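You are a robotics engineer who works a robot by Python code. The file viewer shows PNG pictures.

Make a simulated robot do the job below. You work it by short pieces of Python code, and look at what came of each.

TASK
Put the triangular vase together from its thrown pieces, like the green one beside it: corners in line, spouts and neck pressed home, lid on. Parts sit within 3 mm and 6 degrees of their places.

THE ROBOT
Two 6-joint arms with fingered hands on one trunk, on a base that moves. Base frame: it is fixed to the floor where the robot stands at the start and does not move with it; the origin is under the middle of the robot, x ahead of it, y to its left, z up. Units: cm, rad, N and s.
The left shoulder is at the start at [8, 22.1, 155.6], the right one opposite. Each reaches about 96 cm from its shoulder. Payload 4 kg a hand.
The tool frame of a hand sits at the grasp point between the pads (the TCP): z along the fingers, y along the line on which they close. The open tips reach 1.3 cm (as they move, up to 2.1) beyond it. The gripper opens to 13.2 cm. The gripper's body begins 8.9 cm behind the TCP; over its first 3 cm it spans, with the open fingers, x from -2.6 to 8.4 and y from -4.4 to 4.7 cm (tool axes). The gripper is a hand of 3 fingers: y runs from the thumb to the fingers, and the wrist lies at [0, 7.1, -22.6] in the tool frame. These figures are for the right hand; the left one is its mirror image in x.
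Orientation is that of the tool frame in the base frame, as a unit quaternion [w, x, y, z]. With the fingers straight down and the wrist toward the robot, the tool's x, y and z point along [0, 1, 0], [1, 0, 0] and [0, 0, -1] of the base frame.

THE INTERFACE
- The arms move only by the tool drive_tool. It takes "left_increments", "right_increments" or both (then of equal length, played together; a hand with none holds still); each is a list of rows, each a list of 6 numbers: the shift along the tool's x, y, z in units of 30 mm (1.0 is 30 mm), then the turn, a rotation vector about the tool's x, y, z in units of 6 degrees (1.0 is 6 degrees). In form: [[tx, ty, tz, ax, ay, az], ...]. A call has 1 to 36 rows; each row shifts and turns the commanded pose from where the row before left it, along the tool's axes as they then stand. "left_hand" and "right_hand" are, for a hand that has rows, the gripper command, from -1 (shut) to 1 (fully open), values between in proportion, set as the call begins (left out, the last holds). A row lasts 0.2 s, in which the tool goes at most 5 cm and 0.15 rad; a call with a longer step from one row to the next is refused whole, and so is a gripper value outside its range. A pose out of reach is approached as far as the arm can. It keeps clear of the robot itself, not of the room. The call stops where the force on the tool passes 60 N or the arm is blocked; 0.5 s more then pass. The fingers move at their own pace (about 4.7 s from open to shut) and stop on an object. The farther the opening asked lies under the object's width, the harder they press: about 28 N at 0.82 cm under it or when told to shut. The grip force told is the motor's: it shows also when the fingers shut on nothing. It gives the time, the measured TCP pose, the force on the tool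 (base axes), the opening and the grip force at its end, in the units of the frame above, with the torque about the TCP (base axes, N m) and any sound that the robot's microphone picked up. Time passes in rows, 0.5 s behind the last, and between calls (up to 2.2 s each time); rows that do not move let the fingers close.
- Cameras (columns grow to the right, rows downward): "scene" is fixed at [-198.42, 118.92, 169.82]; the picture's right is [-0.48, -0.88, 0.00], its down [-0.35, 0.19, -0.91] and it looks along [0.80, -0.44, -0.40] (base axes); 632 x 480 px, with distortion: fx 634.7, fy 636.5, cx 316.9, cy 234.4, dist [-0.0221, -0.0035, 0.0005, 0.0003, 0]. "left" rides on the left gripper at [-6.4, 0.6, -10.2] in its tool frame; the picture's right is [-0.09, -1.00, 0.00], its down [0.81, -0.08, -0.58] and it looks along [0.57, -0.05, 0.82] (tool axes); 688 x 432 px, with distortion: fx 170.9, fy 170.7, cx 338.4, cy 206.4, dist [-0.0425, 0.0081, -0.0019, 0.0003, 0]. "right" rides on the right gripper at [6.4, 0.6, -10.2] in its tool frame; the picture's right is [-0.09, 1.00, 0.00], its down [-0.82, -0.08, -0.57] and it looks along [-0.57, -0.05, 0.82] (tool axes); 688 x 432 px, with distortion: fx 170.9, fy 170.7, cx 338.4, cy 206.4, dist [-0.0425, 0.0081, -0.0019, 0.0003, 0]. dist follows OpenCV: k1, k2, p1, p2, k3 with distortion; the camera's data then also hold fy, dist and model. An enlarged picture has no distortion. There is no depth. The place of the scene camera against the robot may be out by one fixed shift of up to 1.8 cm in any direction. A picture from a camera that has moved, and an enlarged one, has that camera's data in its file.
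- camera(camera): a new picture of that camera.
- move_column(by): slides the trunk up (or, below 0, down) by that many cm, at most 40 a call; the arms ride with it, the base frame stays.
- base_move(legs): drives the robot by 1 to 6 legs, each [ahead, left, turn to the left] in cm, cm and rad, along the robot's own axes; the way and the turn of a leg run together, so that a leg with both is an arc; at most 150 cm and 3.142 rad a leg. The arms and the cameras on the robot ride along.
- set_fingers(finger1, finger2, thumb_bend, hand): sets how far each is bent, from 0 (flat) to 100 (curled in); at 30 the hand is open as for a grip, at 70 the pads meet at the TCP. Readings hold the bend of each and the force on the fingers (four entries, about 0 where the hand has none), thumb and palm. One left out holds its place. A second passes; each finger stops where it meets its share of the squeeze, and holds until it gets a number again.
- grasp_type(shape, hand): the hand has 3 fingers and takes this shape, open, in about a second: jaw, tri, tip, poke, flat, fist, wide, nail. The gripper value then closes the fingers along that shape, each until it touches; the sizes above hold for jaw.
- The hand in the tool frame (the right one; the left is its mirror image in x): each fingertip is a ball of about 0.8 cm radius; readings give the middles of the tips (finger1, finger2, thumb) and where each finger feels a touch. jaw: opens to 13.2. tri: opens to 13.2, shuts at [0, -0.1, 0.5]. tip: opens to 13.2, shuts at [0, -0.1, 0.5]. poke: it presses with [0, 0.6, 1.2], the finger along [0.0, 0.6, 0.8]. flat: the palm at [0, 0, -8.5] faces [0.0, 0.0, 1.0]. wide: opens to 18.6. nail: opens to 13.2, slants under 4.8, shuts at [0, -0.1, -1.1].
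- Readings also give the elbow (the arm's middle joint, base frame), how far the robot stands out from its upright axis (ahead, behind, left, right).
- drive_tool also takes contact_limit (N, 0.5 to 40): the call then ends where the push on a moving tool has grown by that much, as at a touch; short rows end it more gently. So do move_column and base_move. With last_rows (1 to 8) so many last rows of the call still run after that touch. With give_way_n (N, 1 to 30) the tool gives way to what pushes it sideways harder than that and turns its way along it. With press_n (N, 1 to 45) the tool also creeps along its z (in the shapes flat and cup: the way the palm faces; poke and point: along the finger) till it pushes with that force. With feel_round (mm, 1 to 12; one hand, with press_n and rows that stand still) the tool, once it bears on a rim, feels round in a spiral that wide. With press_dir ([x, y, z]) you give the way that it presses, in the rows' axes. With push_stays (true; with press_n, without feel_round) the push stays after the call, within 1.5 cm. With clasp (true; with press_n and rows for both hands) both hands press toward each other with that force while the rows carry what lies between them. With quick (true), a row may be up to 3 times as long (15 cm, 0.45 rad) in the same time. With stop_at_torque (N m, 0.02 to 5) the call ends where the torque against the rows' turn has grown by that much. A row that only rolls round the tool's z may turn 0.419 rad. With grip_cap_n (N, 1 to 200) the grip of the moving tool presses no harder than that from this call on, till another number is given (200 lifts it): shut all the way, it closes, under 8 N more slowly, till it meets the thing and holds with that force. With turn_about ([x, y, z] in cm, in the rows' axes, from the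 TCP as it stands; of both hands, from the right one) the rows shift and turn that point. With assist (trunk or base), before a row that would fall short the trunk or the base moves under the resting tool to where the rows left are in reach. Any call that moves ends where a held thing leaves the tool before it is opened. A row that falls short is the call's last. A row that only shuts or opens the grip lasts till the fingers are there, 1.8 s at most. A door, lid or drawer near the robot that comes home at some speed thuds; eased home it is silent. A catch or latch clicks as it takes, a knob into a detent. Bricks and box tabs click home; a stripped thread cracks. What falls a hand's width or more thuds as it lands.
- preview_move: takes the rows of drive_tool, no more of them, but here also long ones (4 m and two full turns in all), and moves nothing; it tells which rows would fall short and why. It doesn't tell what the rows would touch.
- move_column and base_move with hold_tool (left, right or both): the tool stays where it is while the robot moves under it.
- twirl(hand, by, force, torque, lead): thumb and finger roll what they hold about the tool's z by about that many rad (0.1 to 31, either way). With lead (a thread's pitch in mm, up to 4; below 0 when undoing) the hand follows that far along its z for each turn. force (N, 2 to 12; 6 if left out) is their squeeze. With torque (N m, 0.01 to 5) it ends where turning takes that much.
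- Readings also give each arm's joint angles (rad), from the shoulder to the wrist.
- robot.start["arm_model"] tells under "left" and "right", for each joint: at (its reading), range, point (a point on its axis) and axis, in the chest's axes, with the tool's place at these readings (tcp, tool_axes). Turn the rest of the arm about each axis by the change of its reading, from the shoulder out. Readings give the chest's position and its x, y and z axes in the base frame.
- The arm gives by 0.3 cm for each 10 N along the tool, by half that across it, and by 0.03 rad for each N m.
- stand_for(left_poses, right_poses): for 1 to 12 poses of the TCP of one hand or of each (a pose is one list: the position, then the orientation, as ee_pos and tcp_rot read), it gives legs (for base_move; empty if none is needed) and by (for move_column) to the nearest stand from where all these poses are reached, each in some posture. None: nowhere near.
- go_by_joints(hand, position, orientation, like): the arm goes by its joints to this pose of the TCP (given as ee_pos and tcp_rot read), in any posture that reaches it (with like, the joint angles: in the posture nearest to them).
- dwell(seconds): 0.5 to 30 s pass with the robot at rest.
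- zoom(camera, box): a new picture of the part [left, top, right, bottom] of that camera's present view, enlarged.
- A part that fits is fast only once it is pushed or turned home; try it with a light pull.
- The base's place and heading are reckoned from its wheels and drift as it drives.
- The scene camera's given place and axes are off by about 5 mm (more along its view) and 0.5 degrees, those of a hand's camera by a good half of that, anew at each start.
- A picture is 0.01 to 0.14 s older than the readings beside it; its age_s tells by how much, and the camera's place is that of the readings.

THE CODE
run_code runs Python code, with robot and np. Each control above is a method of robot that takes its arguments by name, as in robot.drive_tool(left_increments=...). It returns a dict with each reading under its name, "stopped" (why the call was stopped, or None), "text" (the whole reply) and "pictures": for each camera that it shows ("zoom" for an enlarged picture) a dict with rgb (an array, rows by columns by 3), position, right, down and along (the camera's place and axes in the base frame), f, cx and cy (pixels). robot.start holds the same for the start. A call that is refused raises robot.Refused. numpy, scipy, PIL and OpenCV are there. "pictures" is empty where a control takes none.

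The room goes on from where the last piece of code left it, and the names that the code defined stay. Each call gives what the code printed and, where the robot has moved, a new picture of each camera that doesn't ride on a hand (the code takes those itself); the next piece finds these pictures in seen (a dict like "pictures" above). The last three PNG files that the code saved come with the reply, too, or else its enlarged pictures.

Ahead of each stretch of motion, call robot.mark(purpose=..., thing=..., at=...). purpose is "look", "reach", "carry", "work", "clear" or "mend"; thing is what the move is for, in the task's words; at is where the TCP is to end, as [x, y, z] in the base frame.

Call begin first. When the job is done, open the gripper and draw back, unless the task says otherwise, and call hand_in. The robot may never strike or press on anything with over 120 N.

Request:
begin()

```text
The code runs in /workdir/runs/start0.
time: 0.0
left_ee_pos: [72.85, 22.14, 102.49]
left_tcp_rot: [0.176, 0.685, 0.685, 0.174]
left_ft_force: [0.0, 0.0, 0.3]
left_torque: [-0.02, 0.03, 0.01]
left_finger_gap: 13.19
left_gripper_force: 0.1
left_shape: jaw
left_bend: [30.0, 30.0, 30.0]
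left_finger forces: [0.0, 0.0, 0.1, 0.1, 0.0, 0.0]
left_fingertips: [[-1.12, 7.42, 0.48], [1.24, 7.29, 0.49], [0.01, -7.57, 0.35]]
left_joint angles: [0.0, 0.641, 0.0, 0.988, 0.0, -1.824, 0.0]
left_elbow: [33.48, 22.24, 127.79]
right_ee_pos: [56.51, 5.34, 98.59]
right_tcp_rot: [0.0, 0.707, 0.707, 0.0]
right_ft_force: [-0.7, -0.5, -0.3]
right_torque: [-0.01, -0.01, 0.0]
right_finger_gap: 13.17
right_gripper_force: 0.1
right_shape: jaw
right_bend: [30.0, 30.0, 30.0]
right_finger forces: [0.0, 0.0, 0.1, 0.0, 0.1, 0.0]
right_fingertips: [[1.2, 7.38, 0.53], [-1.3, 7.45, 0.45], [-0.06, -7.45, 0.34]]
right_joint angles: [-0.459, 0.757, 0.0, 0.642, 0.321, -2.021, 0.506]
right_elbow: [33.51, -9.5, 131.2]
trunk travel left (down, up): [-80.8, 3.2]
robot x, y, heading: [0.24, 0.02, -0.001]
stands out: [80.7, 29.0, 29.4, 31.6]
chest position: [0.59, 0.13, 155.63]
chest axes: [[1.0, 0.0, -0.0035], [0.0, 1.0, -0.0008], [0.0035, 0.0008, 1.0]]
at 0 s; pictures: scene
```

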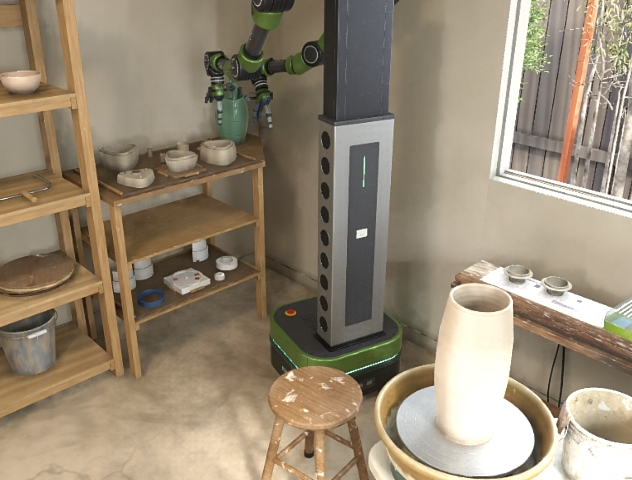

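```python
from PIL import Image
import json
def save(p,name,scale=1):
    im=Image.fromarray(p['rgb'])
    if scale!=1: im=im.resize((int(im.width*scale),int(im.height*scale)),Image.LANCZOS)
    im.save(name)
print(robot.start.keys())
z=robot.zoom(camera='scene',box=[85,70,285,220])
print(z['text'])
zp=z['pictures']['zoom']
print({k:(v if k!='rgb' else v.shape) for k,v in zp.items()})
save(zp,'z.png')
L=robot.camera(camera='left')['pictures']['left']; R=robot.camera(camera='right')['pictures']['right']
save(L,'l.png',2);save(R,'r.png',2)
print({k:(v if k!='rgb' else v.shape) for k,v in L.items()})
print({k:(v if k!='rgb' else v.shape) for k,v in R.items()})
print(robot.start['arm_model'])
```

```text
dict_keys(['stopped', 'text', 'time', 'left_ee_pos', 'left_tcp_rot', 'left_ft_force', 'left_torque', 'left_finger_gap', 'left_gripper_force', 'left_shape', 'left_bend', 'left_finger forces', 'left_fingertips', 'left_joint angles', 'left_elbow', 'right_ee_pos', 'right_tcp_rot', 'right_ft_force', 'right_torque', 'right_finger_gap', 'right_gripper_force', 'right_shape', 'right_bend', 'right_finger forces', 'right_fingertips', 'right_joint angles', 'right_elbow', 'trunk travel left (down, up)', 'robot x, y, heading', 'stands out', 'chest position', 'chest axes', 'pictures', 'arm_model'])
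3.14 times; it has an f, cx and cy of its own
{'position': array([-198.42,  118.92,  169.82]), 'right': array([-0.4815, -0.8764,  0.    ]), 'down': array([-0.3547,  0.1948, -0.9145]), 'along': array([ 0.8015, -0.4403, -0.4047]), 'f': 1993.9, 'cx': 732.2, 'cy': 520.8, 'age_s': 0.073, 'rgb': (479, 632, 3)}
{'position': array([ 68.44,  15.88, 111.61]), 'right': array([-0.8743, -0.0929, -0.4765]), 'down': array([-0.3424,  0.8137,  0.4697]), 'along': array([ 0.3442,  0.5738, -0.7431]), 'f': 170.9, 'cx': 338.4, 'cy': 206.4, 'fy': 170.7, 'dist': array([-0.0425,  0.0081, -0.0019,  0.0003,  0.    ]), 'model': 'radial', 'age_s': 0.078, 'rgb': (432, 688, 3)}
{'position': array([ 57.12,  11.72, 108.78]), 'right': array([ 0.9957, -0.0929, -0.0022]), 'down': array([-0.0746, -0.8133,  0.5771]), 'along': array([-0.0554, -0.5744, -0.8167]), 'f': 170.9, 'cx': 338.4, 'cy': 206.4, 'fy': 170.7, 'dist': array([-0.0425,  0.0081, -0.0019,  0.0003,  0.    ]), 'model': 'radial', 'age_s': 0.091, 'rgb': (432, 688, 3)}
{'left': {'at': [0.0, 0.64036, 0.0, 0.98803, 0.00017, -1.82422, 0.00017], 'range': [[-1.8675, 1.8675], [-1.15192, 2.16421], [0.0, 0.0], [0.03491, 2.56563], [-2.86234, 2.86234], [-2.00713, 2.00713], [-3.00197, 3.00197]], 'point': [[7.41, 21.95, 10.42], [7.45, 21.96, 0.06], [14.2, 21.97, -8.94], [32.99, 21.98, -27.65], [44.15, 21.99, -30.77], [67.36, 21.99, -29.35], [66.03, 21.99, -36.22]], 'axis': [[-0.0035, -0.0008, 1.0], [0.0001, -1.0, -0.0008], [0.0, 0.0, 0.0], [0.0001, -1.0, -0.0008], [-0.9981, 0.0, -0.0611], [0.0001, -1.0, -0.0006], [0.1911, -0.0006, 0.9816]], 'slides': [False, False, False, False, False, False, False], 'tcp': [72.11, 22.0, -52.51], 'tool_axes': [[-0.0001, 1.0, 0.0007], [0.8747, -0.0002, 0.4846], [0.4846, 0.0007, -0.8747]]}, 'right': {'at': [-0.45937, 0.7573, 0.0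, 0.64263, 0.32114, -2.02161, 0.50684], 'range': [[-1.8675, 1.8675], [-1.15192, 2.16421], [0.0, 0.0], [0.03491, 2.56563], [-2.86234, 2.86234], [-2.00713, 2.00713], [-3.00197, 3.00197]], 'point': [[7.41, -22.22, 10.38], [7.45, -22.21, 0.02], [14.41, -18.77, -8.12], [33.1, -9.54, -24.52], [42.21, -5.04, -30.08], [62.76, 5.13, -33.96], [58.29, 5.13, -39.35]], 'axis': [[0.0035, 0.0008, -1.0], [0.4435, -0.8963, 0.0009], [0.0, 0.0, 0.0], [0.4435, -0.8963, 0.0009], [0.8838, 0.4371, -0.1666], [0.3738, -0.874, -0.3104], [-0.6383, 0.0005, -0.7698]], 'slides': [False, False, False, False, False, False, False], 'tcp': [55.82, 5.14, -56.56], 'tool_axes': [[-0.0001, 1.0, 0.0006], [1.0, 0.0, 0.0059], [0.0059, 0.0006, -1.0]]}}
at 0 s; pictures: z.png, l.png, r.png
```

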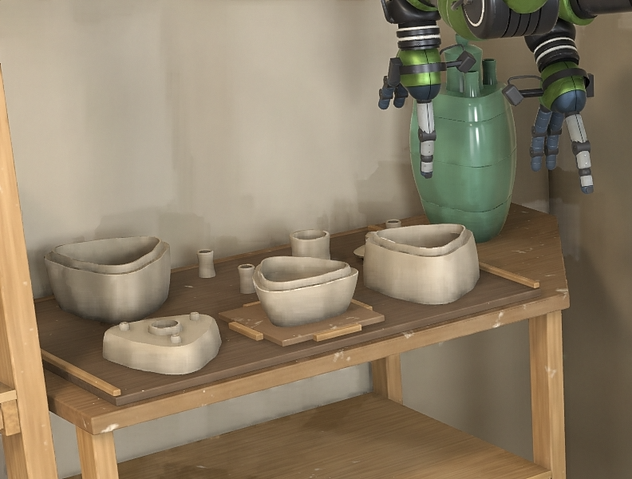

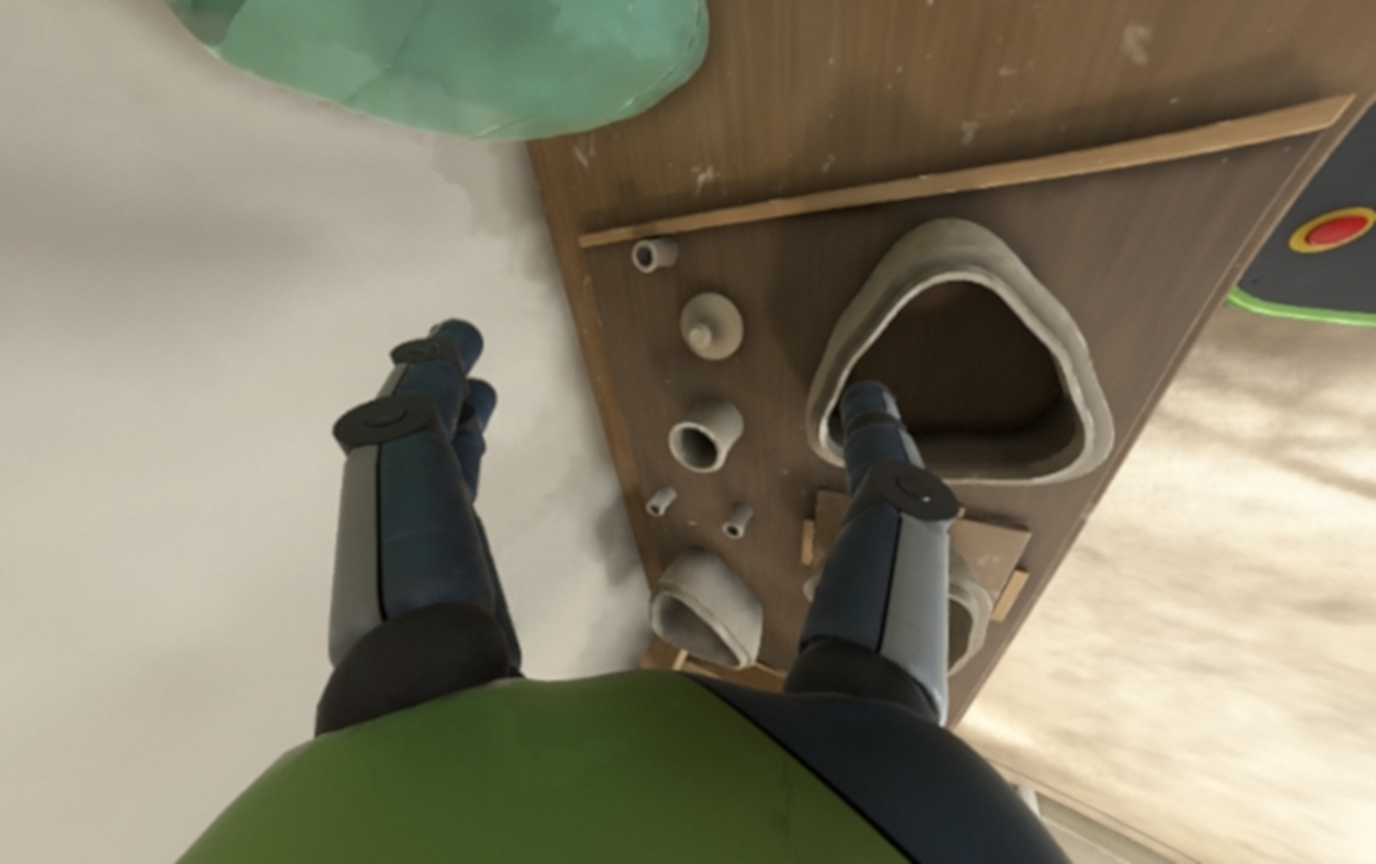

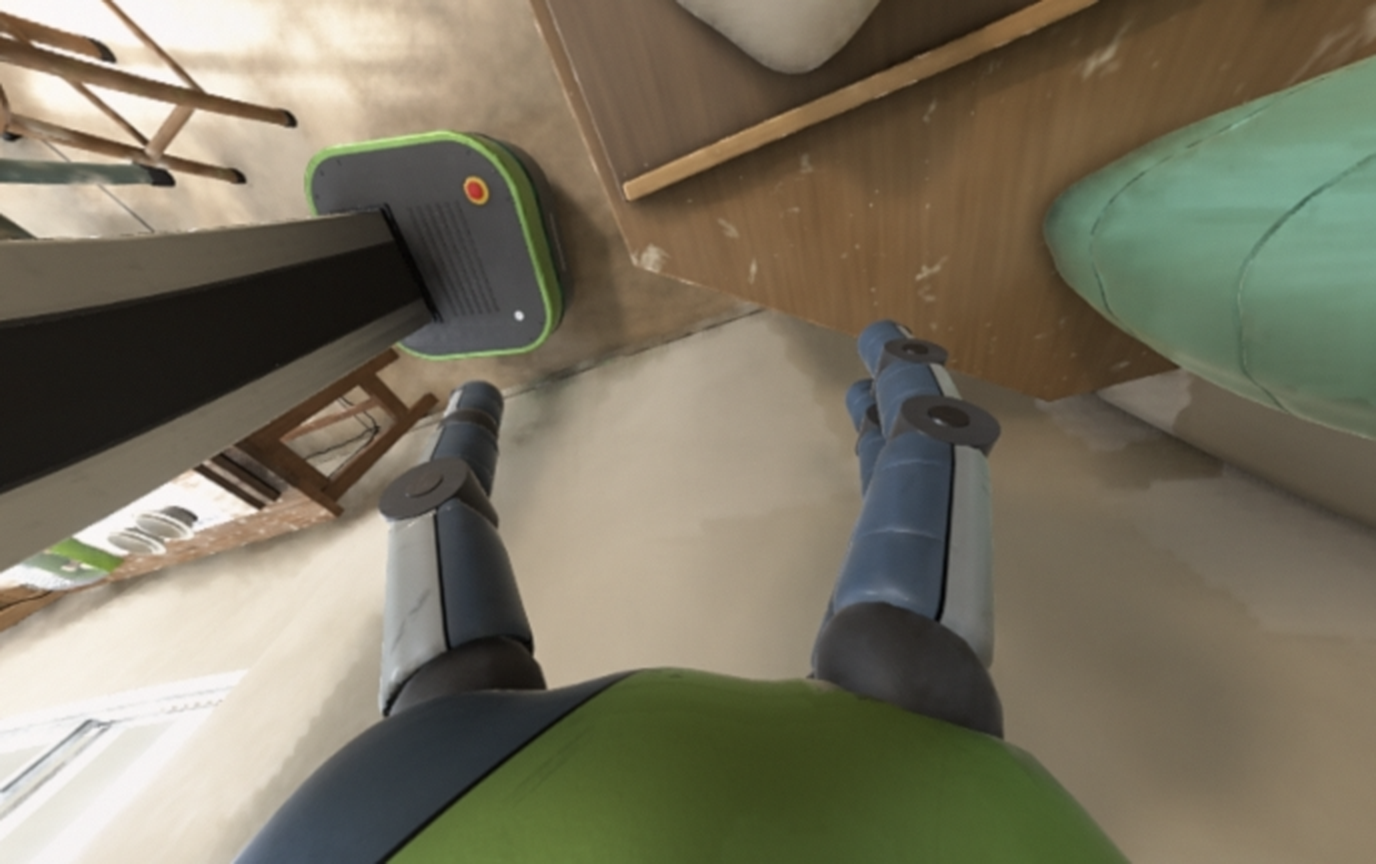

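```python
def zoom(cam,box,name=None,scale=2):
    z=robot.zoom(camera=cam,box=[float(b) for b in box])
    p=z['pictures']['zoom']
    if name: save(p,name,scale)
    return p
S1=zoom('scene',[92,125,182,195],'s1.png')
S2=zoom('scene',[150,120,250,196],'s2.png')
S3=zoom('scene',[190,75,290,151],'s3.png')
for p in (S1,S2,S3): print(p['f'],p['cx'],p['cy'],p['rgb'].shape)
```

```text
4324.3 1545.2 746.7 (479, 632, 3)
3993.5 1052.9 719.9 (479, 632, 3)
3989.1 800.4 1001.9 (479, 632, 3)
at 0 s; pictures: s1.png, s2.png, s3.png
```

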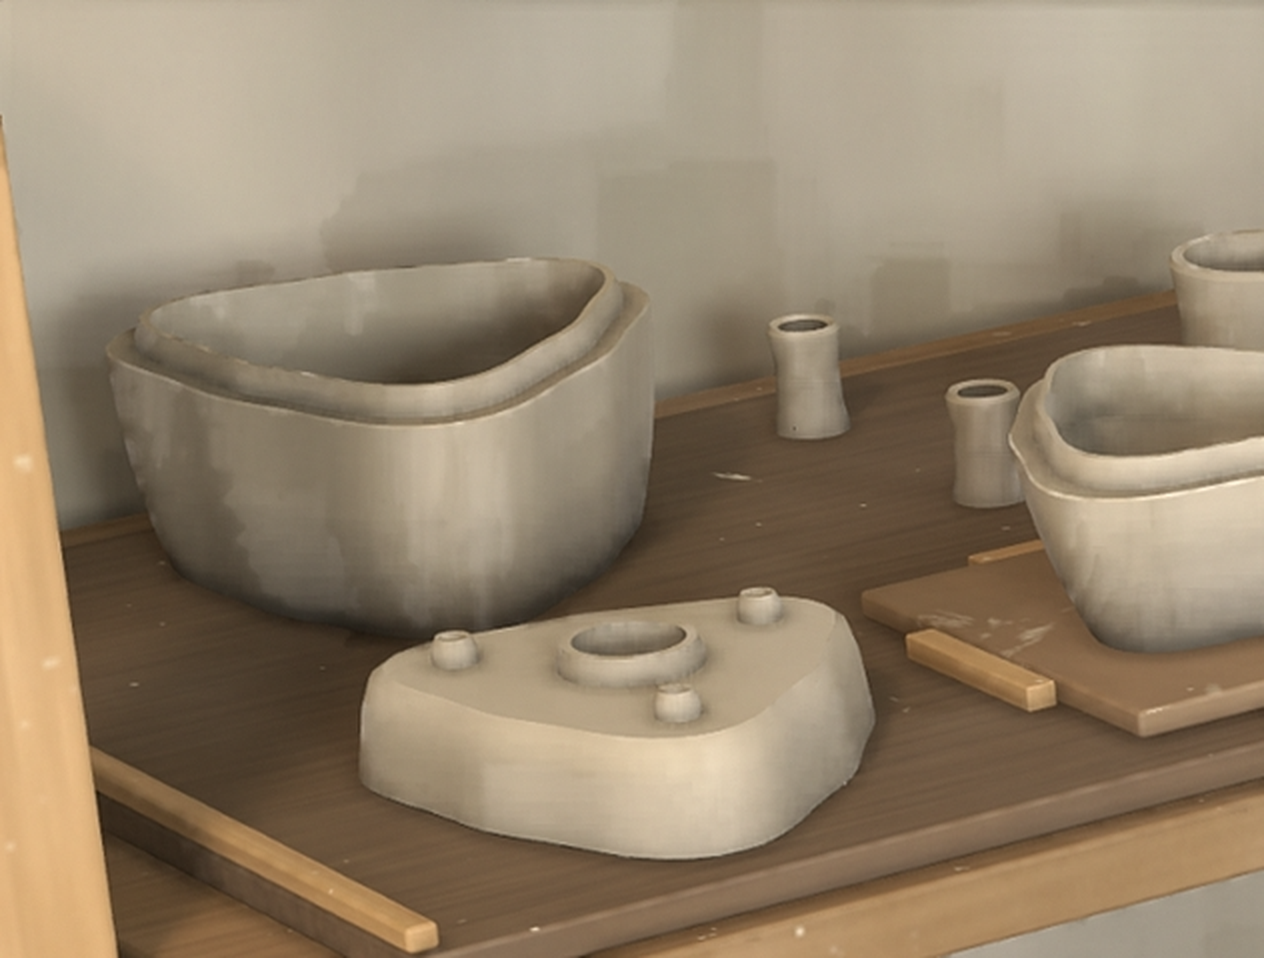

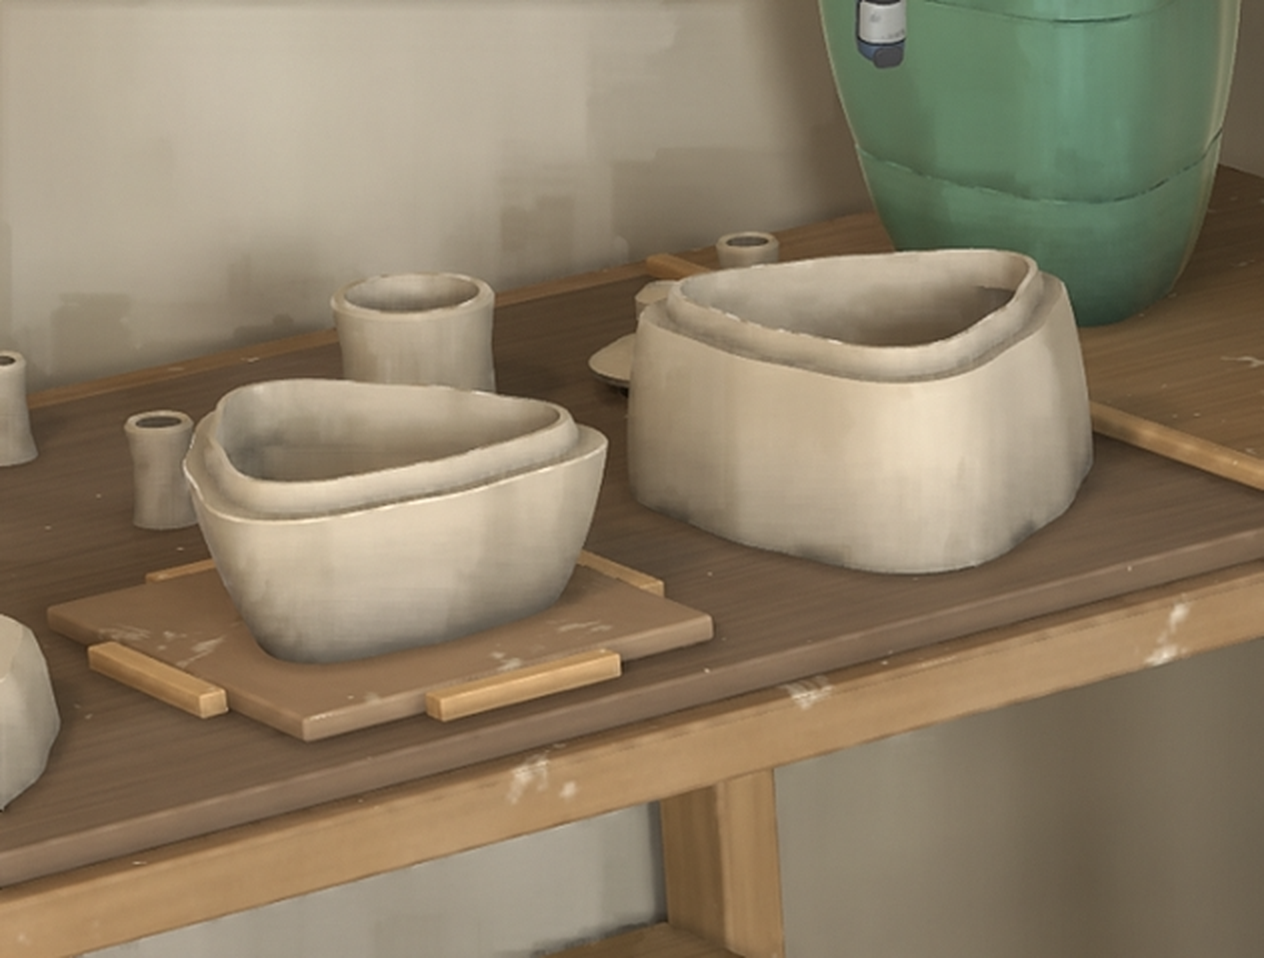

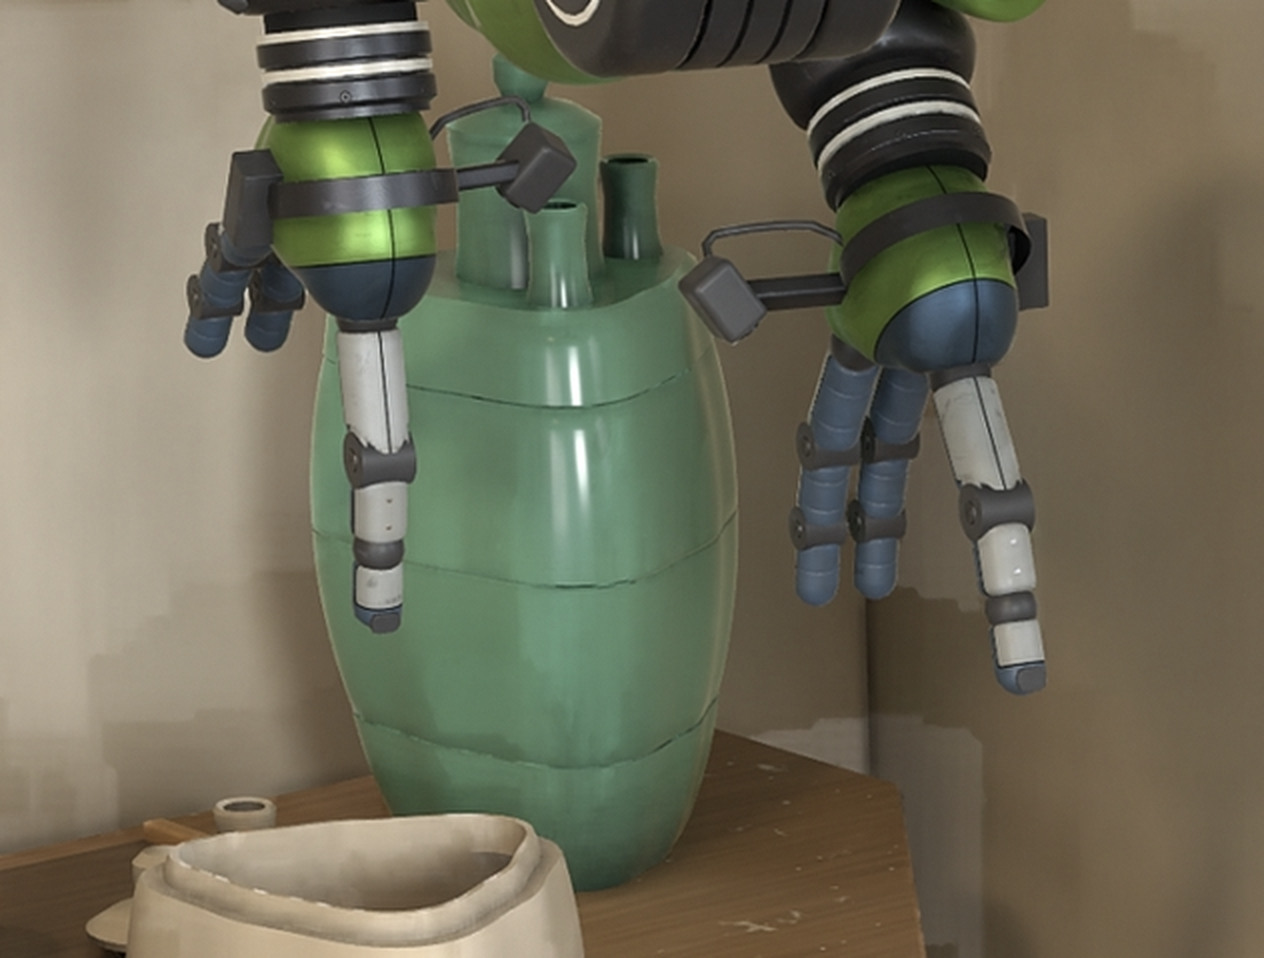

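```python
L1=zoom('left',[280,100,400,200],'l1.png')
L2=zoom('left',[300,190,420,345],'l2.png')
L3=zoom('left',[385,90,585,345],'l3.png')
for p in (L1,L2,L3): print({k:(v if k!='rgb' else v.shape) for k,v in p.items()})
```

```text
{'position': array([ 68.44,  15.88, 111.61]), 'right': array([-0.8743, -0.0929, -0.4765]), 'down': array([-0.3424,  0.8137,  0.4697]), 'along': array([ 0.3442,  0.5738, -0.7431]), 'f': 726.5, 'cx': 337.0, 'cy': 460.2, 'age_s': 0.078, 'rgb': (433, 688, 3)}
{'position': array([ 68.44,  15.88, 111.61]), 'right': array([-0.8743, -0.0929, -0.4765]), 'down': array([-0.3424,  0.8137,  0.4697]), 'along': array([ 0.3442,  0.5738, -0.7431]), 'f': 460.2, 'cx': 283.3, 'cy': 44.4, 'age_s': 0.078, 'rgb': (433, 688, 3)}
{'position': array([ 68.44,  15.88, 111.61]), 'right': array([-0.8743, -0.0929, -0.4765]), 'down': array([-0.3424,  0.8137,  0.4697]), 'along': array([ 0.3442,  0.5738, -0.7431]), 'f': 274.2, 'cx': 96.9, 'cy': 195.5, 'age_s': 0.078, 'rgb': (433, 688, 3)}
at 0 s; pictures: l1.png, l2.png, l3.png
```

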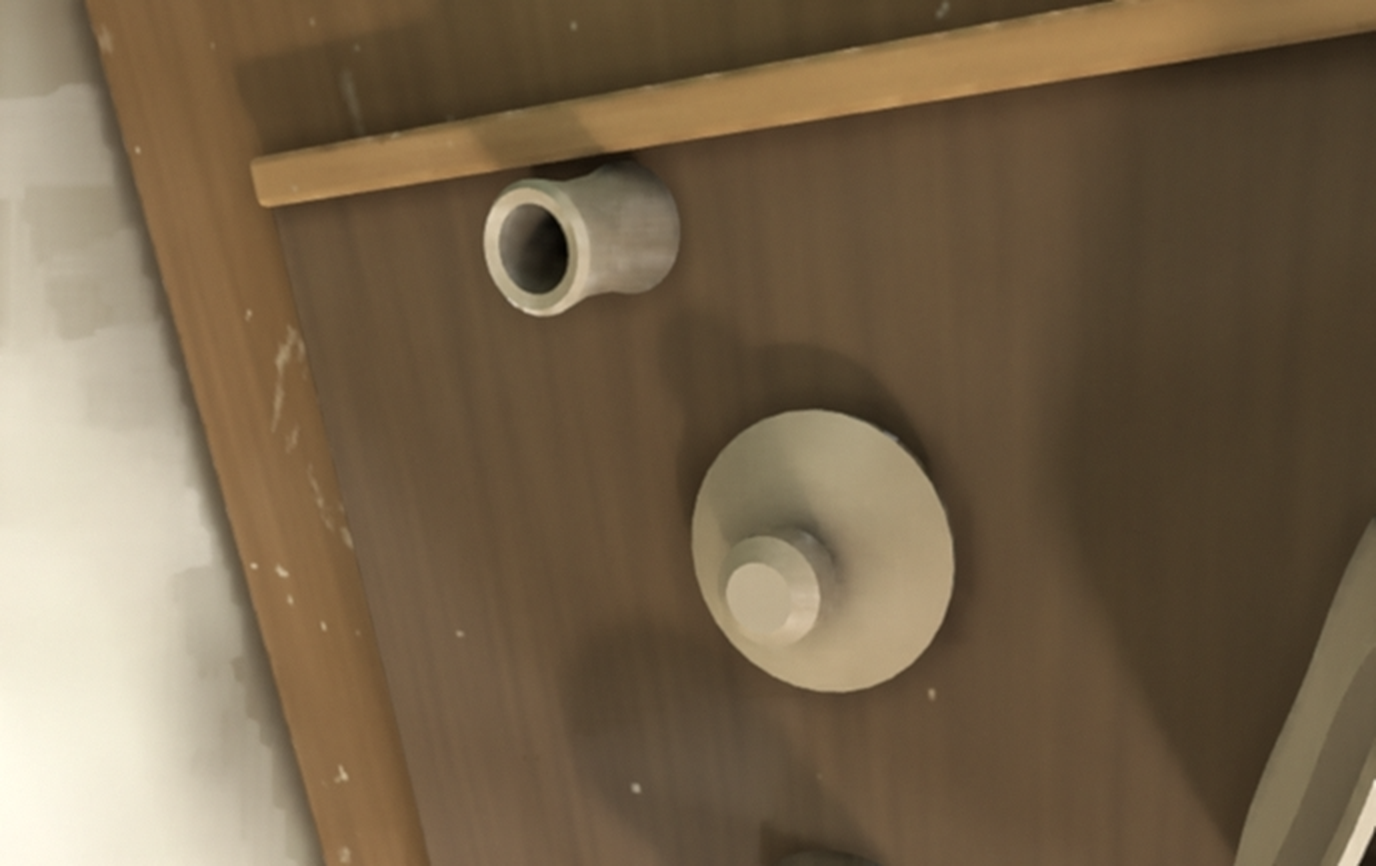

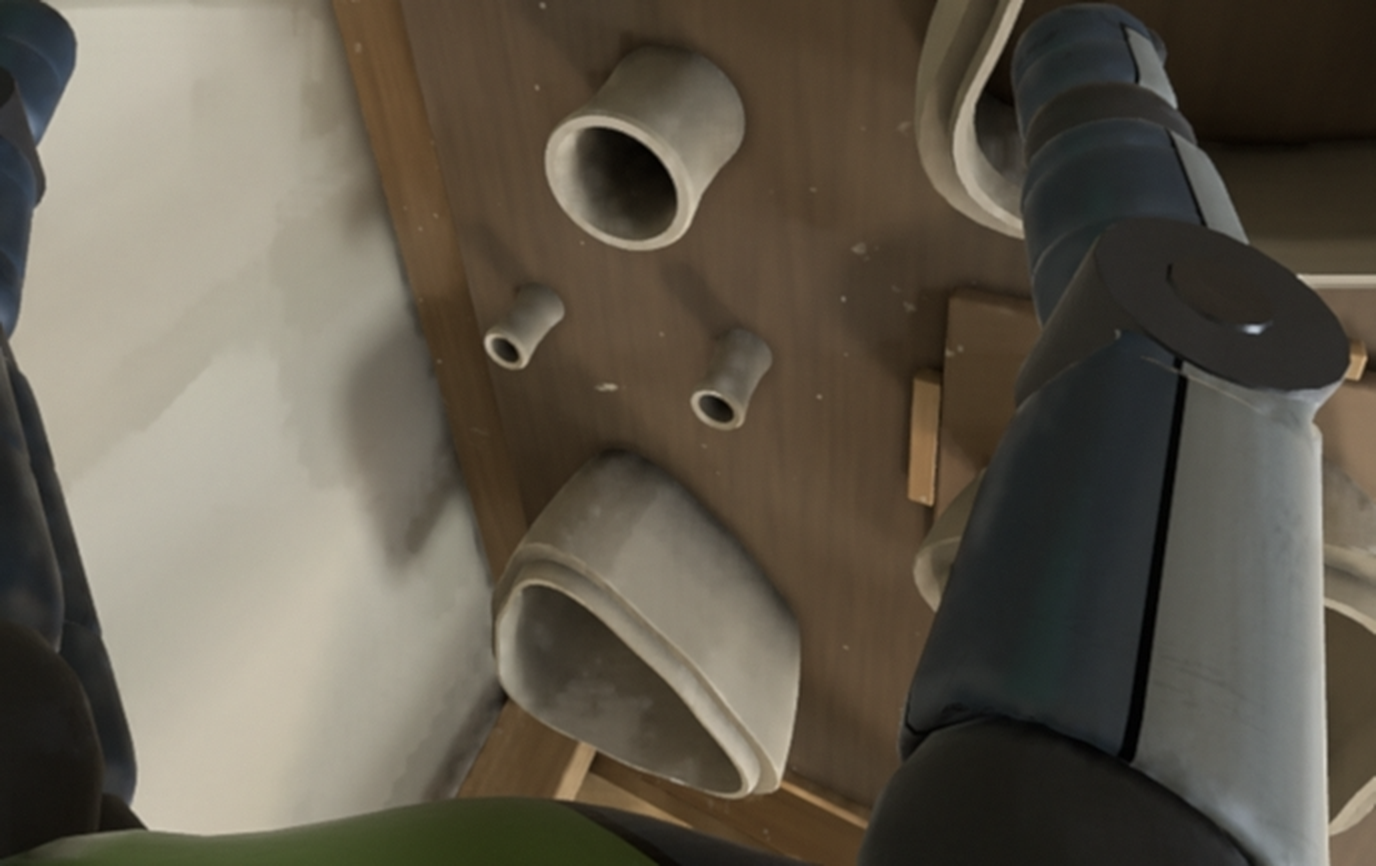

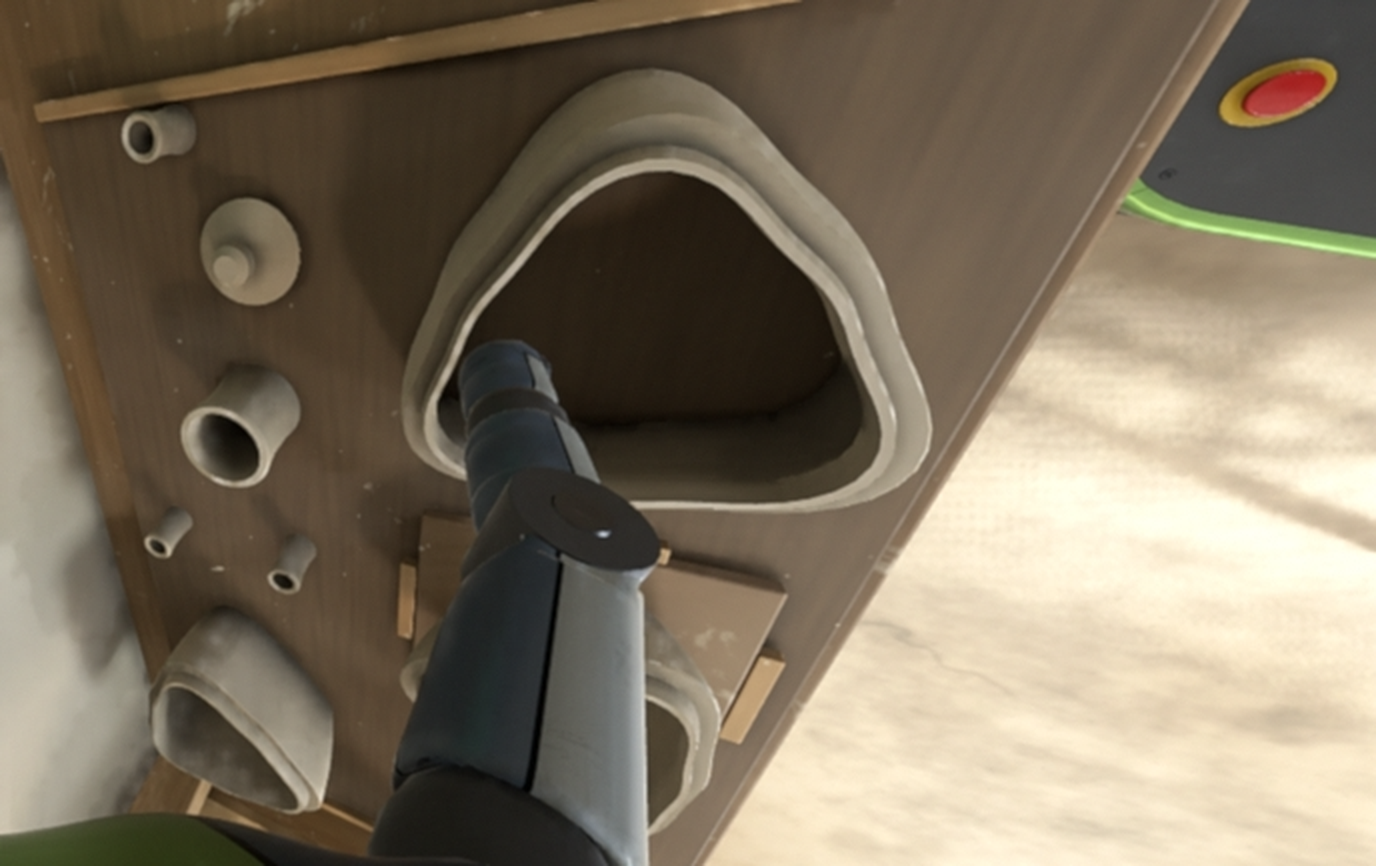

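```python
import cv2
from scipy.spatial.transform import Rotation as Rot
from scipy.optimize import least_squares
np.set_printoptions(precision=3,suppress=True,linewidth=150)
def ray(p,u,v,s=2):
    # u,v in saved picture scaled by s
    u=(u+0.5)/s-0.5; v=(v+0.5)/s-0.5
    if 'dist' in p:
        K=np.array([[p['f'],0,p['cx']],[0,p.get('fy',p['f']),p['cy']],[0,0,1]])
        x,y=cv2.undistortPointsIter(np.array([[[u,v]]],float),K,np.array(p['dist']),None,None,(3,100,1e-9))[0,0]
    else:
        x=(u-p['cx'])/p['f']; y=(v-p['cy'])/p['f']
    d=p['right']*x+p['down']*y+p['along']
    return np.array(p['position'],float),d/np.linalg.norm(d)
def tri(*rays):
    A=np.zeros((3,3));b=np.zeros(3)
    for o,d in rays:
        M=np.eye(3)-np.outer(d,d);A+=M;b+=M@o
    X=np.linalg.solve(A,b)
    return X,[float(np.linalg.norm(np.cross(X-o,d))) for o,d in rays]
def onz(p,u,v,z,s=2):
    o,d=ray(p,u,v,s); return o+d*(z-o[2])/d[2]
def proj(p,X,s=2):
    X=np.atleast_2d(X)-p['position']
    x=X@p['right'];y=X@p['down'];z=X@p['along']
    x=x/z;y=y/z
    if 'dist' in p:
        k1,k2,p1,p2,k3=p['dist'];r2=x*x+y*y;k=1+k1*r2+k2*r2*r2+k3*r2**3
        x,y=x*k+2*p1*x*y+p2*(r2+2*x*x),y*k+p1*(r2+2*y*y)+2*p2*x*y
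    u=x*p['f']+p['cx'];v=y*p.get('fy',p['f'])+p['cy']
    return np.c_[(u+0.5)*s-0.5,(v+0.5)*s-0.5]
def cl(r1,r2):
    (o1,d1),(o2,d2)=r1,r2
    t=np.linalg.lstsq(np.c_[d1,-d2],o2-o1,rcond=None)[0]
    a=o1+t[0]*d1;b=o2+t[1]*d2
    return a,b-a
print('spoutA',cl(ray(L1,533,248),ray(S2,747,241)))
print('neck',cl(ray(L2,619,181),ray(S2,413,292)))
print('spoutB',cl(ray(L2,505,350),ray(S1,803,324)))
print('spoutC',cl(ray(L2,716,408),ray(S1,983,390)))
print('bat corner',cl(ray(L3,787,594),ray(S2,712,620)))
print('mark',cl(ray(L2,606,387),ray(S1,733,477)))
```

```text
spoutA (array([83.278, 21.08 , 88.536]), array([0.632, 1.27 , 0.693]))
neck (array([76.479, 35.905, 89.318]), array([0.865, 1.403, 1.572]))
spoutB (array([81.452, 50.325, 87.051]), array([0.849, 1.118, 2.018]))
spoutC (array([71.56 , 47.024, 87.246]), array([0.827, 1.237, 1.687]))
bat corner (array([50.772, 34.683, 85.256]), array([0.477, 1.019, 0.407]))
mark (array([77.449, 54.074, 83.582]), array([0.834, 1.165, 1.855]))
at 0 s; pictures: none, as the robot has not moved
```

```python
def Rq(q): return Rot.from_quat([q[1],q[2],q[3],q[0]]).as_matrix()
def qR(R):
    q=Rot.from_matrix(R).as_quat(); q=np.r_[q[3],q[:3]]
    return q if q[0]>=0 else -q
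st=robot.start
for h in ('left','right'):
    P=np.array(st[h+'_ee_pos']);Rm=Rq(st[h+'_tcp_rot'])
    T=P+np.array(st[h+'_fingertips'])@Rm.T
    print(h,st[h+'_ee_pos'],st[h+'_tcp_rot'],T,proj(S3,T))
S4=zoom('scene',[198,88,228,132],'s4.png')
S5=zoom('scene',[245,105,285,135],'s5.png')
```

```text
left [72.85, 22.14, 102.49] [0.176, 0.685, 0.685, 0.174] [[ 79.59   21.024 105.631]
 [ 79.483  23.384 105.553]
 [ 66.375  22.144  98.552]] [[287.596 392.311]
 [227.337 401.853]
 [400.876 665.62 ]]
right [56.51, 5.34, 98.59] [0.0, 0.707, 0.707, 0.0] [[63.89  6.54 98.06]
 [63.96  4.04 98.14]
 [49.06  5.28 98.25]] [[ 832.875  641.965]
 [ 895.228  631.15 ]
 [1038.435  725.181]]
at 0 s; pictures: s4.png, s5.png
```

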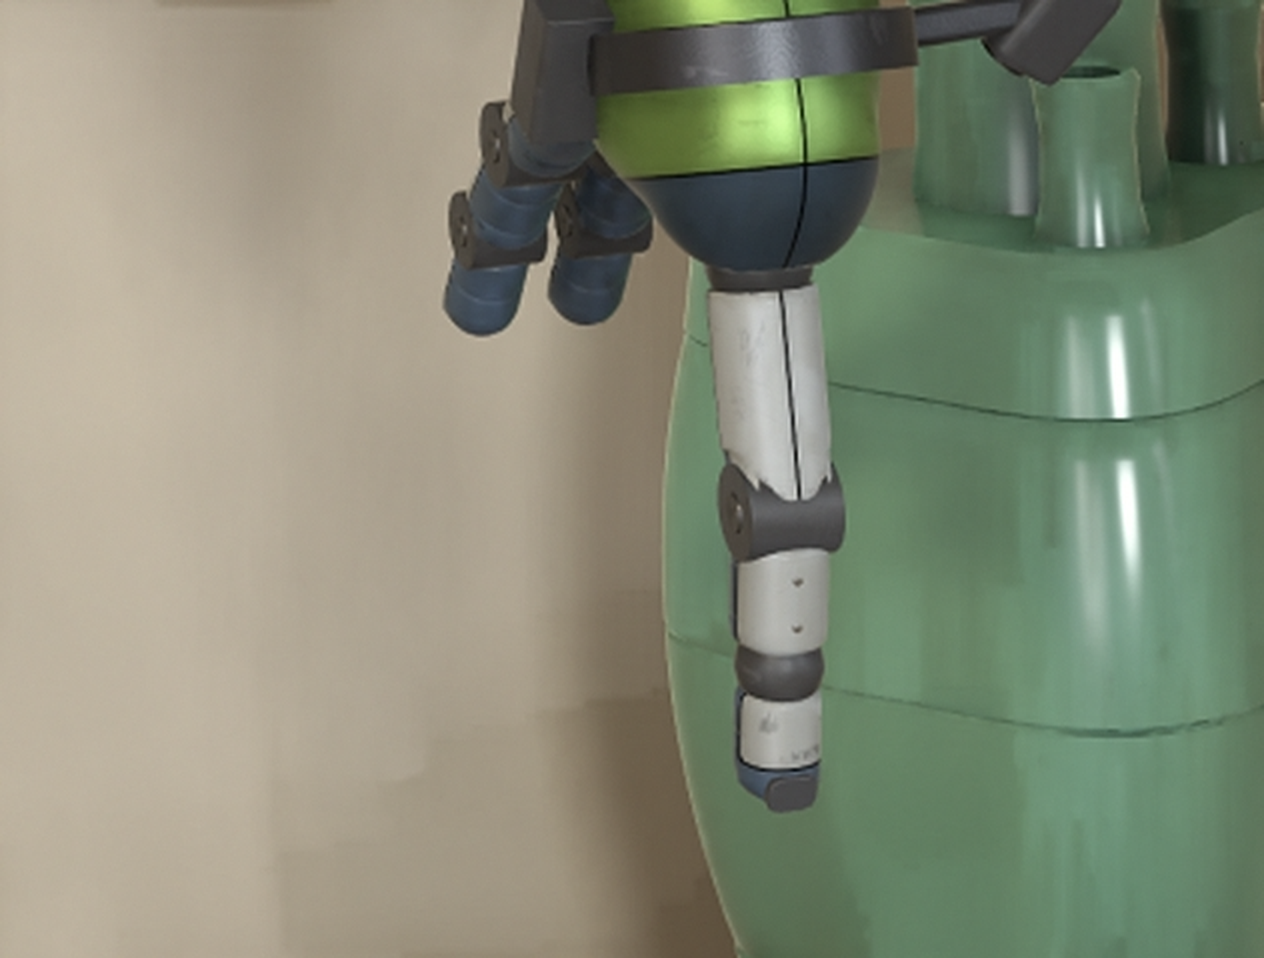

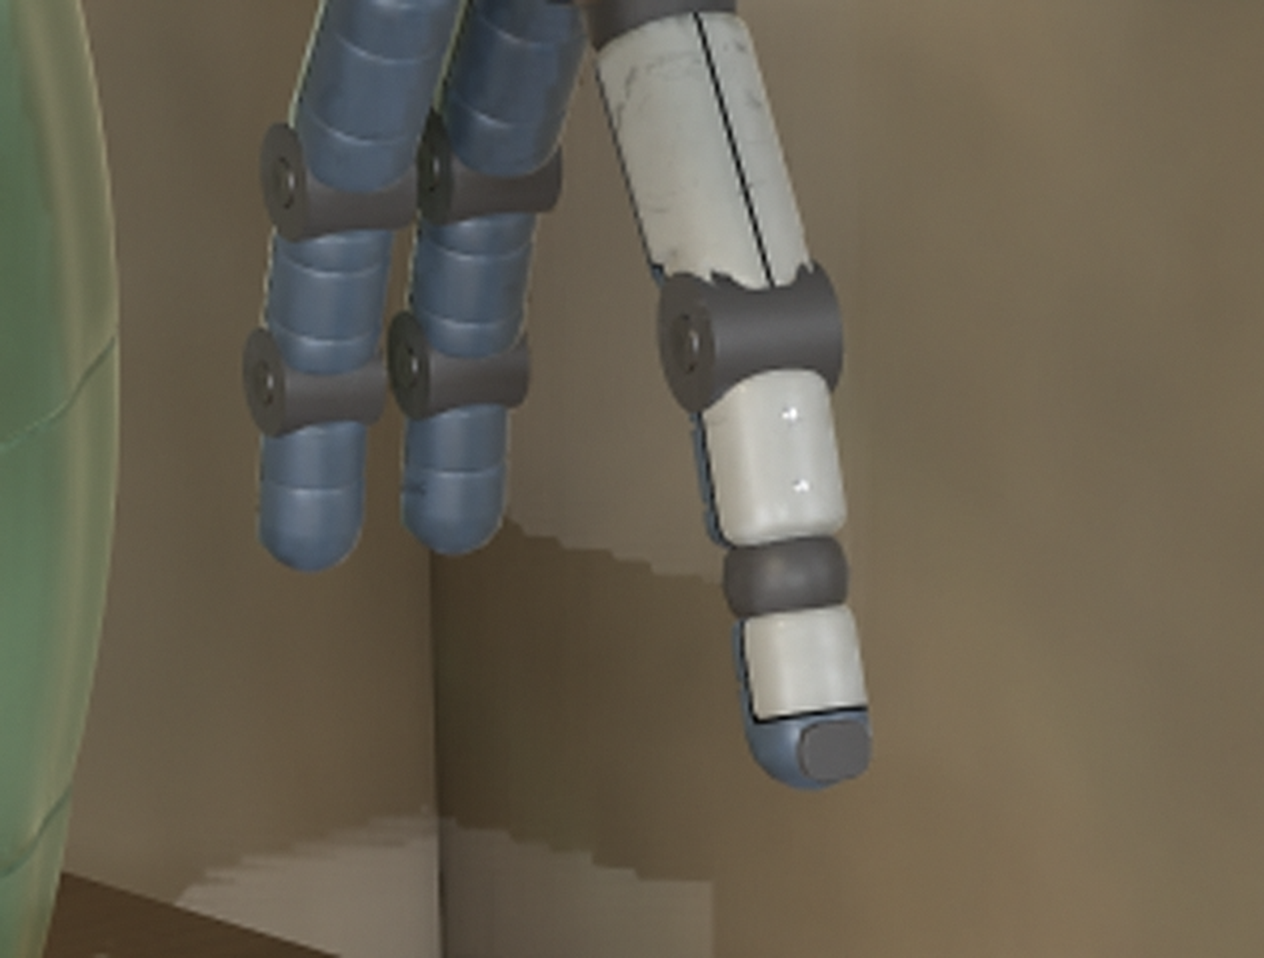

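```python
tipsW={}
for h in ('left','right'):
    P=np.array(st[h+'_ee_pos']);Rm=Rq(st[h+'_tcp_rot'])
    nom=np.array([[1.2,7.4,0.5],[-1.2,7.4,0.5],[0,-7.5,0.4]])
    if h=='left': nom[:,0]*=-1
    tipsW[h]=P+nom@Rm.T
obs=[(S5,(310,521),tipsW['right'][0]),(S5,(453,505),tipsW['right'][1]),(S5,(808,728),tipsW['right'][2]),
     (S4,(586,289),tipsW['left'][0]),(S4,(481,299),tipsW['left'][1]),(S4,(777,768),tipsW['left'][2])]
def corr(p,x):
    # x: rotvec (camera axes) and shift (camera axes)
    q=dict(p);C=np.c_[p['right'],p['down'],p['along']]
    U,_,Vt=np.linalg.svd(C);C=U@Vt
    C2=C@Rot.from_rotvec(x[:3]).as_matrix()
    q['right'],q['down'],q['along']=C2.T;q['position']=np.array(p['position'])+C@x[3:6]
    return q
pairs=[('spoutA',L1,(533,248),S2,(747,241)),('neck',L2,(619,181),S2,(413,292)),('spoutB',L2,(505,350),S1,(803,324)),('spoutC',L2,(716,408),S1,(983,390)),('bat',L3,(787,594),S2,(712,620)),('mark',L2,(606,387),S1,(733,477))]
def res(x):
    r=[]
    for p,uv,X in obs:
        o,d=ray(corr(p,x[:6]),*uv); r+=list(np.cross(X-o,d)/0.1)
    for n,a,ua,b,ub in pairs:
        r+=list(cl(ray(corr(a,x[6:]),*ua),ray(corr(b,x[:6]),*ub))[1]/0.1)
    r+=list(x[:3]/0.008)+list(x[3:6]/1.0)+list(x[6:9]/0.005)+list(x[9:]/0.25)
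    return np.array(r)
s=least_squares(res,np.zeros(12));print(s.x,s.fun)
XS=s.x[:6];XL=s.x[6:]
for n,a,ua,b,ub in pairs: print(n,cl(ray(corr(a,XL),*ua),ray(corr(b,XS),*ub)))
```

```text
[-0.005  0.004 -0.004 -0.325  0.089  1.128 -0.001 -0.    -0.001 -0.089 -0.019 -0.286] [-0.043  0.457 -0.878  0.308  0.698  0.006 -0.298 -0.542 -0.169  0.061 -0.28   0.696 -0.206 -0.552 -0.07   0.374  0.545  0.652 -0.294 -0.579 -0.32
  0.539  0.856  0.964  0.046  0.06   0.108  0.063  0.092  0.126 -0.252 -0.532 -0.211 -0.125 -0.17  -0.272 -0.677  0.48  -0.561 -0.325  0.089  1.128
 -0.112 -0.065 -0.228 -0.358 -0.076 -1.145]
spoutA (array([84.611, 21.396, 86.725]), array([-0.029, -0.058, -0.032]))
neck (array([76.807, 36.603, 88.621]), array([0.054, 0.086, 0.096]))
spoutB (array([81.662, 50.801, 86.865]), array([0.005, 0.006, 0.011]))
spoutC (array([71.617, 47.684, 86.856]), array([0.006, 0.009, 0.013]))
bat (array([49.814, 35.511, 84.073]), array([-0.025, -0.053, -0.021]))
mark (array([77.586, 54.622, 83.325]), array([-0.012, -0.017, -0.027]))
at 0 s; pictures: none, as the robot has not moved
```

```python
s1,s2,s3=[corr(p,XS) for p in (S1,S2,S3)]; l1,l2,l3,l0=[corr(p,XL) for p in (L1,L2,L3,L)]; z0=corr(zp,XS)
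def onv(p,u,v,xy,s=2):
    # point on ray nearest to the vertical through xy
    o,d=ray(p,u,v,s); t=((np.array(xy[:2])-o[:2])@d[:2])/(d[:2]@d[:2]); return o+t*d
print('spoutB base',onv(s1,813,426,[81.66,50.8]),'C',onv(s1,990,494,[71.6,47.7]))
zb=82.8
for n,(p,u,v,z) in {'bat1':(s2,712,620,83.9),'bat2':(s2,303,720,83.9),'bat3':(s2,47,608,83.9),
 'rail L near':(s1,415,950,zb),'rail R near':(l0,1350,105,zb+.8),'rail R far':(l1,258,182,zb+.8),'railR near R':(R,627,190,zb+.8),
 'table corner':(R,635,265,81.8),'table corner2':(R,1045,400,81.8),
 'sh peg1':(s1,453,636,zb+5),'sh peg2':(s1,758,592,zb+5),'sh peg3':(s1,676,689,zb+5),'sh neck':(s1,629,638,zb+5),'sh bottom front':(s1,680,858,zb),
 'ring1 bottom front':(s1,420,636,zb),'ring2 bottom front':(s2,910,573,zb),
 'lid knob':(l1,757,597,86),'lid':(l1,823,550,83.8),
 }.items(): print(n,onz(p,u,v,z))
print(onz(z0,94,418,81.8,1),onz(z0,567,290,81.8,1),onz(z0,556,215,81.8,1))
# ortho views
def ortho(p,z,x0,x1,y0,y1,ppc):
    xs=np.arange(x1,x0,-1/ppc);ys=np.arange(y1,y0,-1/ppc)
    Y,X=np.meshgrid(ys,xs)
    W=np.c_[X.ravel(),Y.ravel(),np.full(X.size,z)]
    uv=proj(p,W,1).astype(np.float32)
    uv[(W-p['position'])@p['along']<=0.1]=-1
    im=cv2.remap(p['rgb'],uv[:,0].reshape(X.shape),uv[:,1].reshape(X.shape),cv2.INTER_CUBIC)
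    return im
def grid(im,x0,x1,y0,y1,ppc,step=10):
    im=im.copy()
    for x in np.arange(np.ceil(x0/step)*step,x1,step):
        r=int(round((x1-x)*ppc));cv2.line(im,(0,r),(im.shape[1],r),(0,255,255),1);cv2.putText(im,'x%g'%x,(2,r-2),0,0.4,(255,255,0),1)
    for y in np.arange(np.ceil(y0/step)*step,y1,step):
        c=int(round((y1-y)*ppc));cv2.line(im,(c,0),(c,im.shape[0]),(0,255,255),1);cv2.putText(im,'y%g'%y,(c+2,12),0,0.4,(255,255,0),1)
    return im
a=(30,110,-15,95,11)
Image.fromarray(grid(ortho(z0,zb,*a),*a)).save('o1.png')
Image.fromarray(grid(ortho(l0,zb,*a),*a)).save('o2.png')
```

```text
spoutB base [81.668 50.834 83.371] C [71.625 47.796 83.377]
bat1 [50.23  35.309 83.9  ]
bat2 [46.655 50.561 83.9  ]
bat3 [61.944 54.692 83.9  ]
rail L near [39.538 73.809 82.8  ]
rail R near [53.951 11.058 83.6  ]
rail R far [94.164 21.982 83.6  ]
railR near R [53.868 11.281 83.6  ]
table corner [53.41   6.483 81.8  ]
table corner2 [91.202 -9.048 81.8  ]
sh peg1 [51.692 69.275 87.8  ]
sh peg2 [51.59  60.302 87.8  ]
sh peg3 [43.873 64.758 87.8  ]
sh neck [49.101 64.777 87.8  ]
sh bottom front [43.586 65.261 82.8  ]
ring1 bottom front [67.455 67.145 82.8  ]
ring2 bottom front [55.122 26.396 82.8  ]
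lid knob [79.402 27.171 86.   ]
lid [78.974 26.703 83.8  ]
[35.694 77.356 81.8  ] [55.3    5.972 81.8  ] [92.622 -9.124 81.8  ]
at 0 s; pictures: o1.png, o2.png
```

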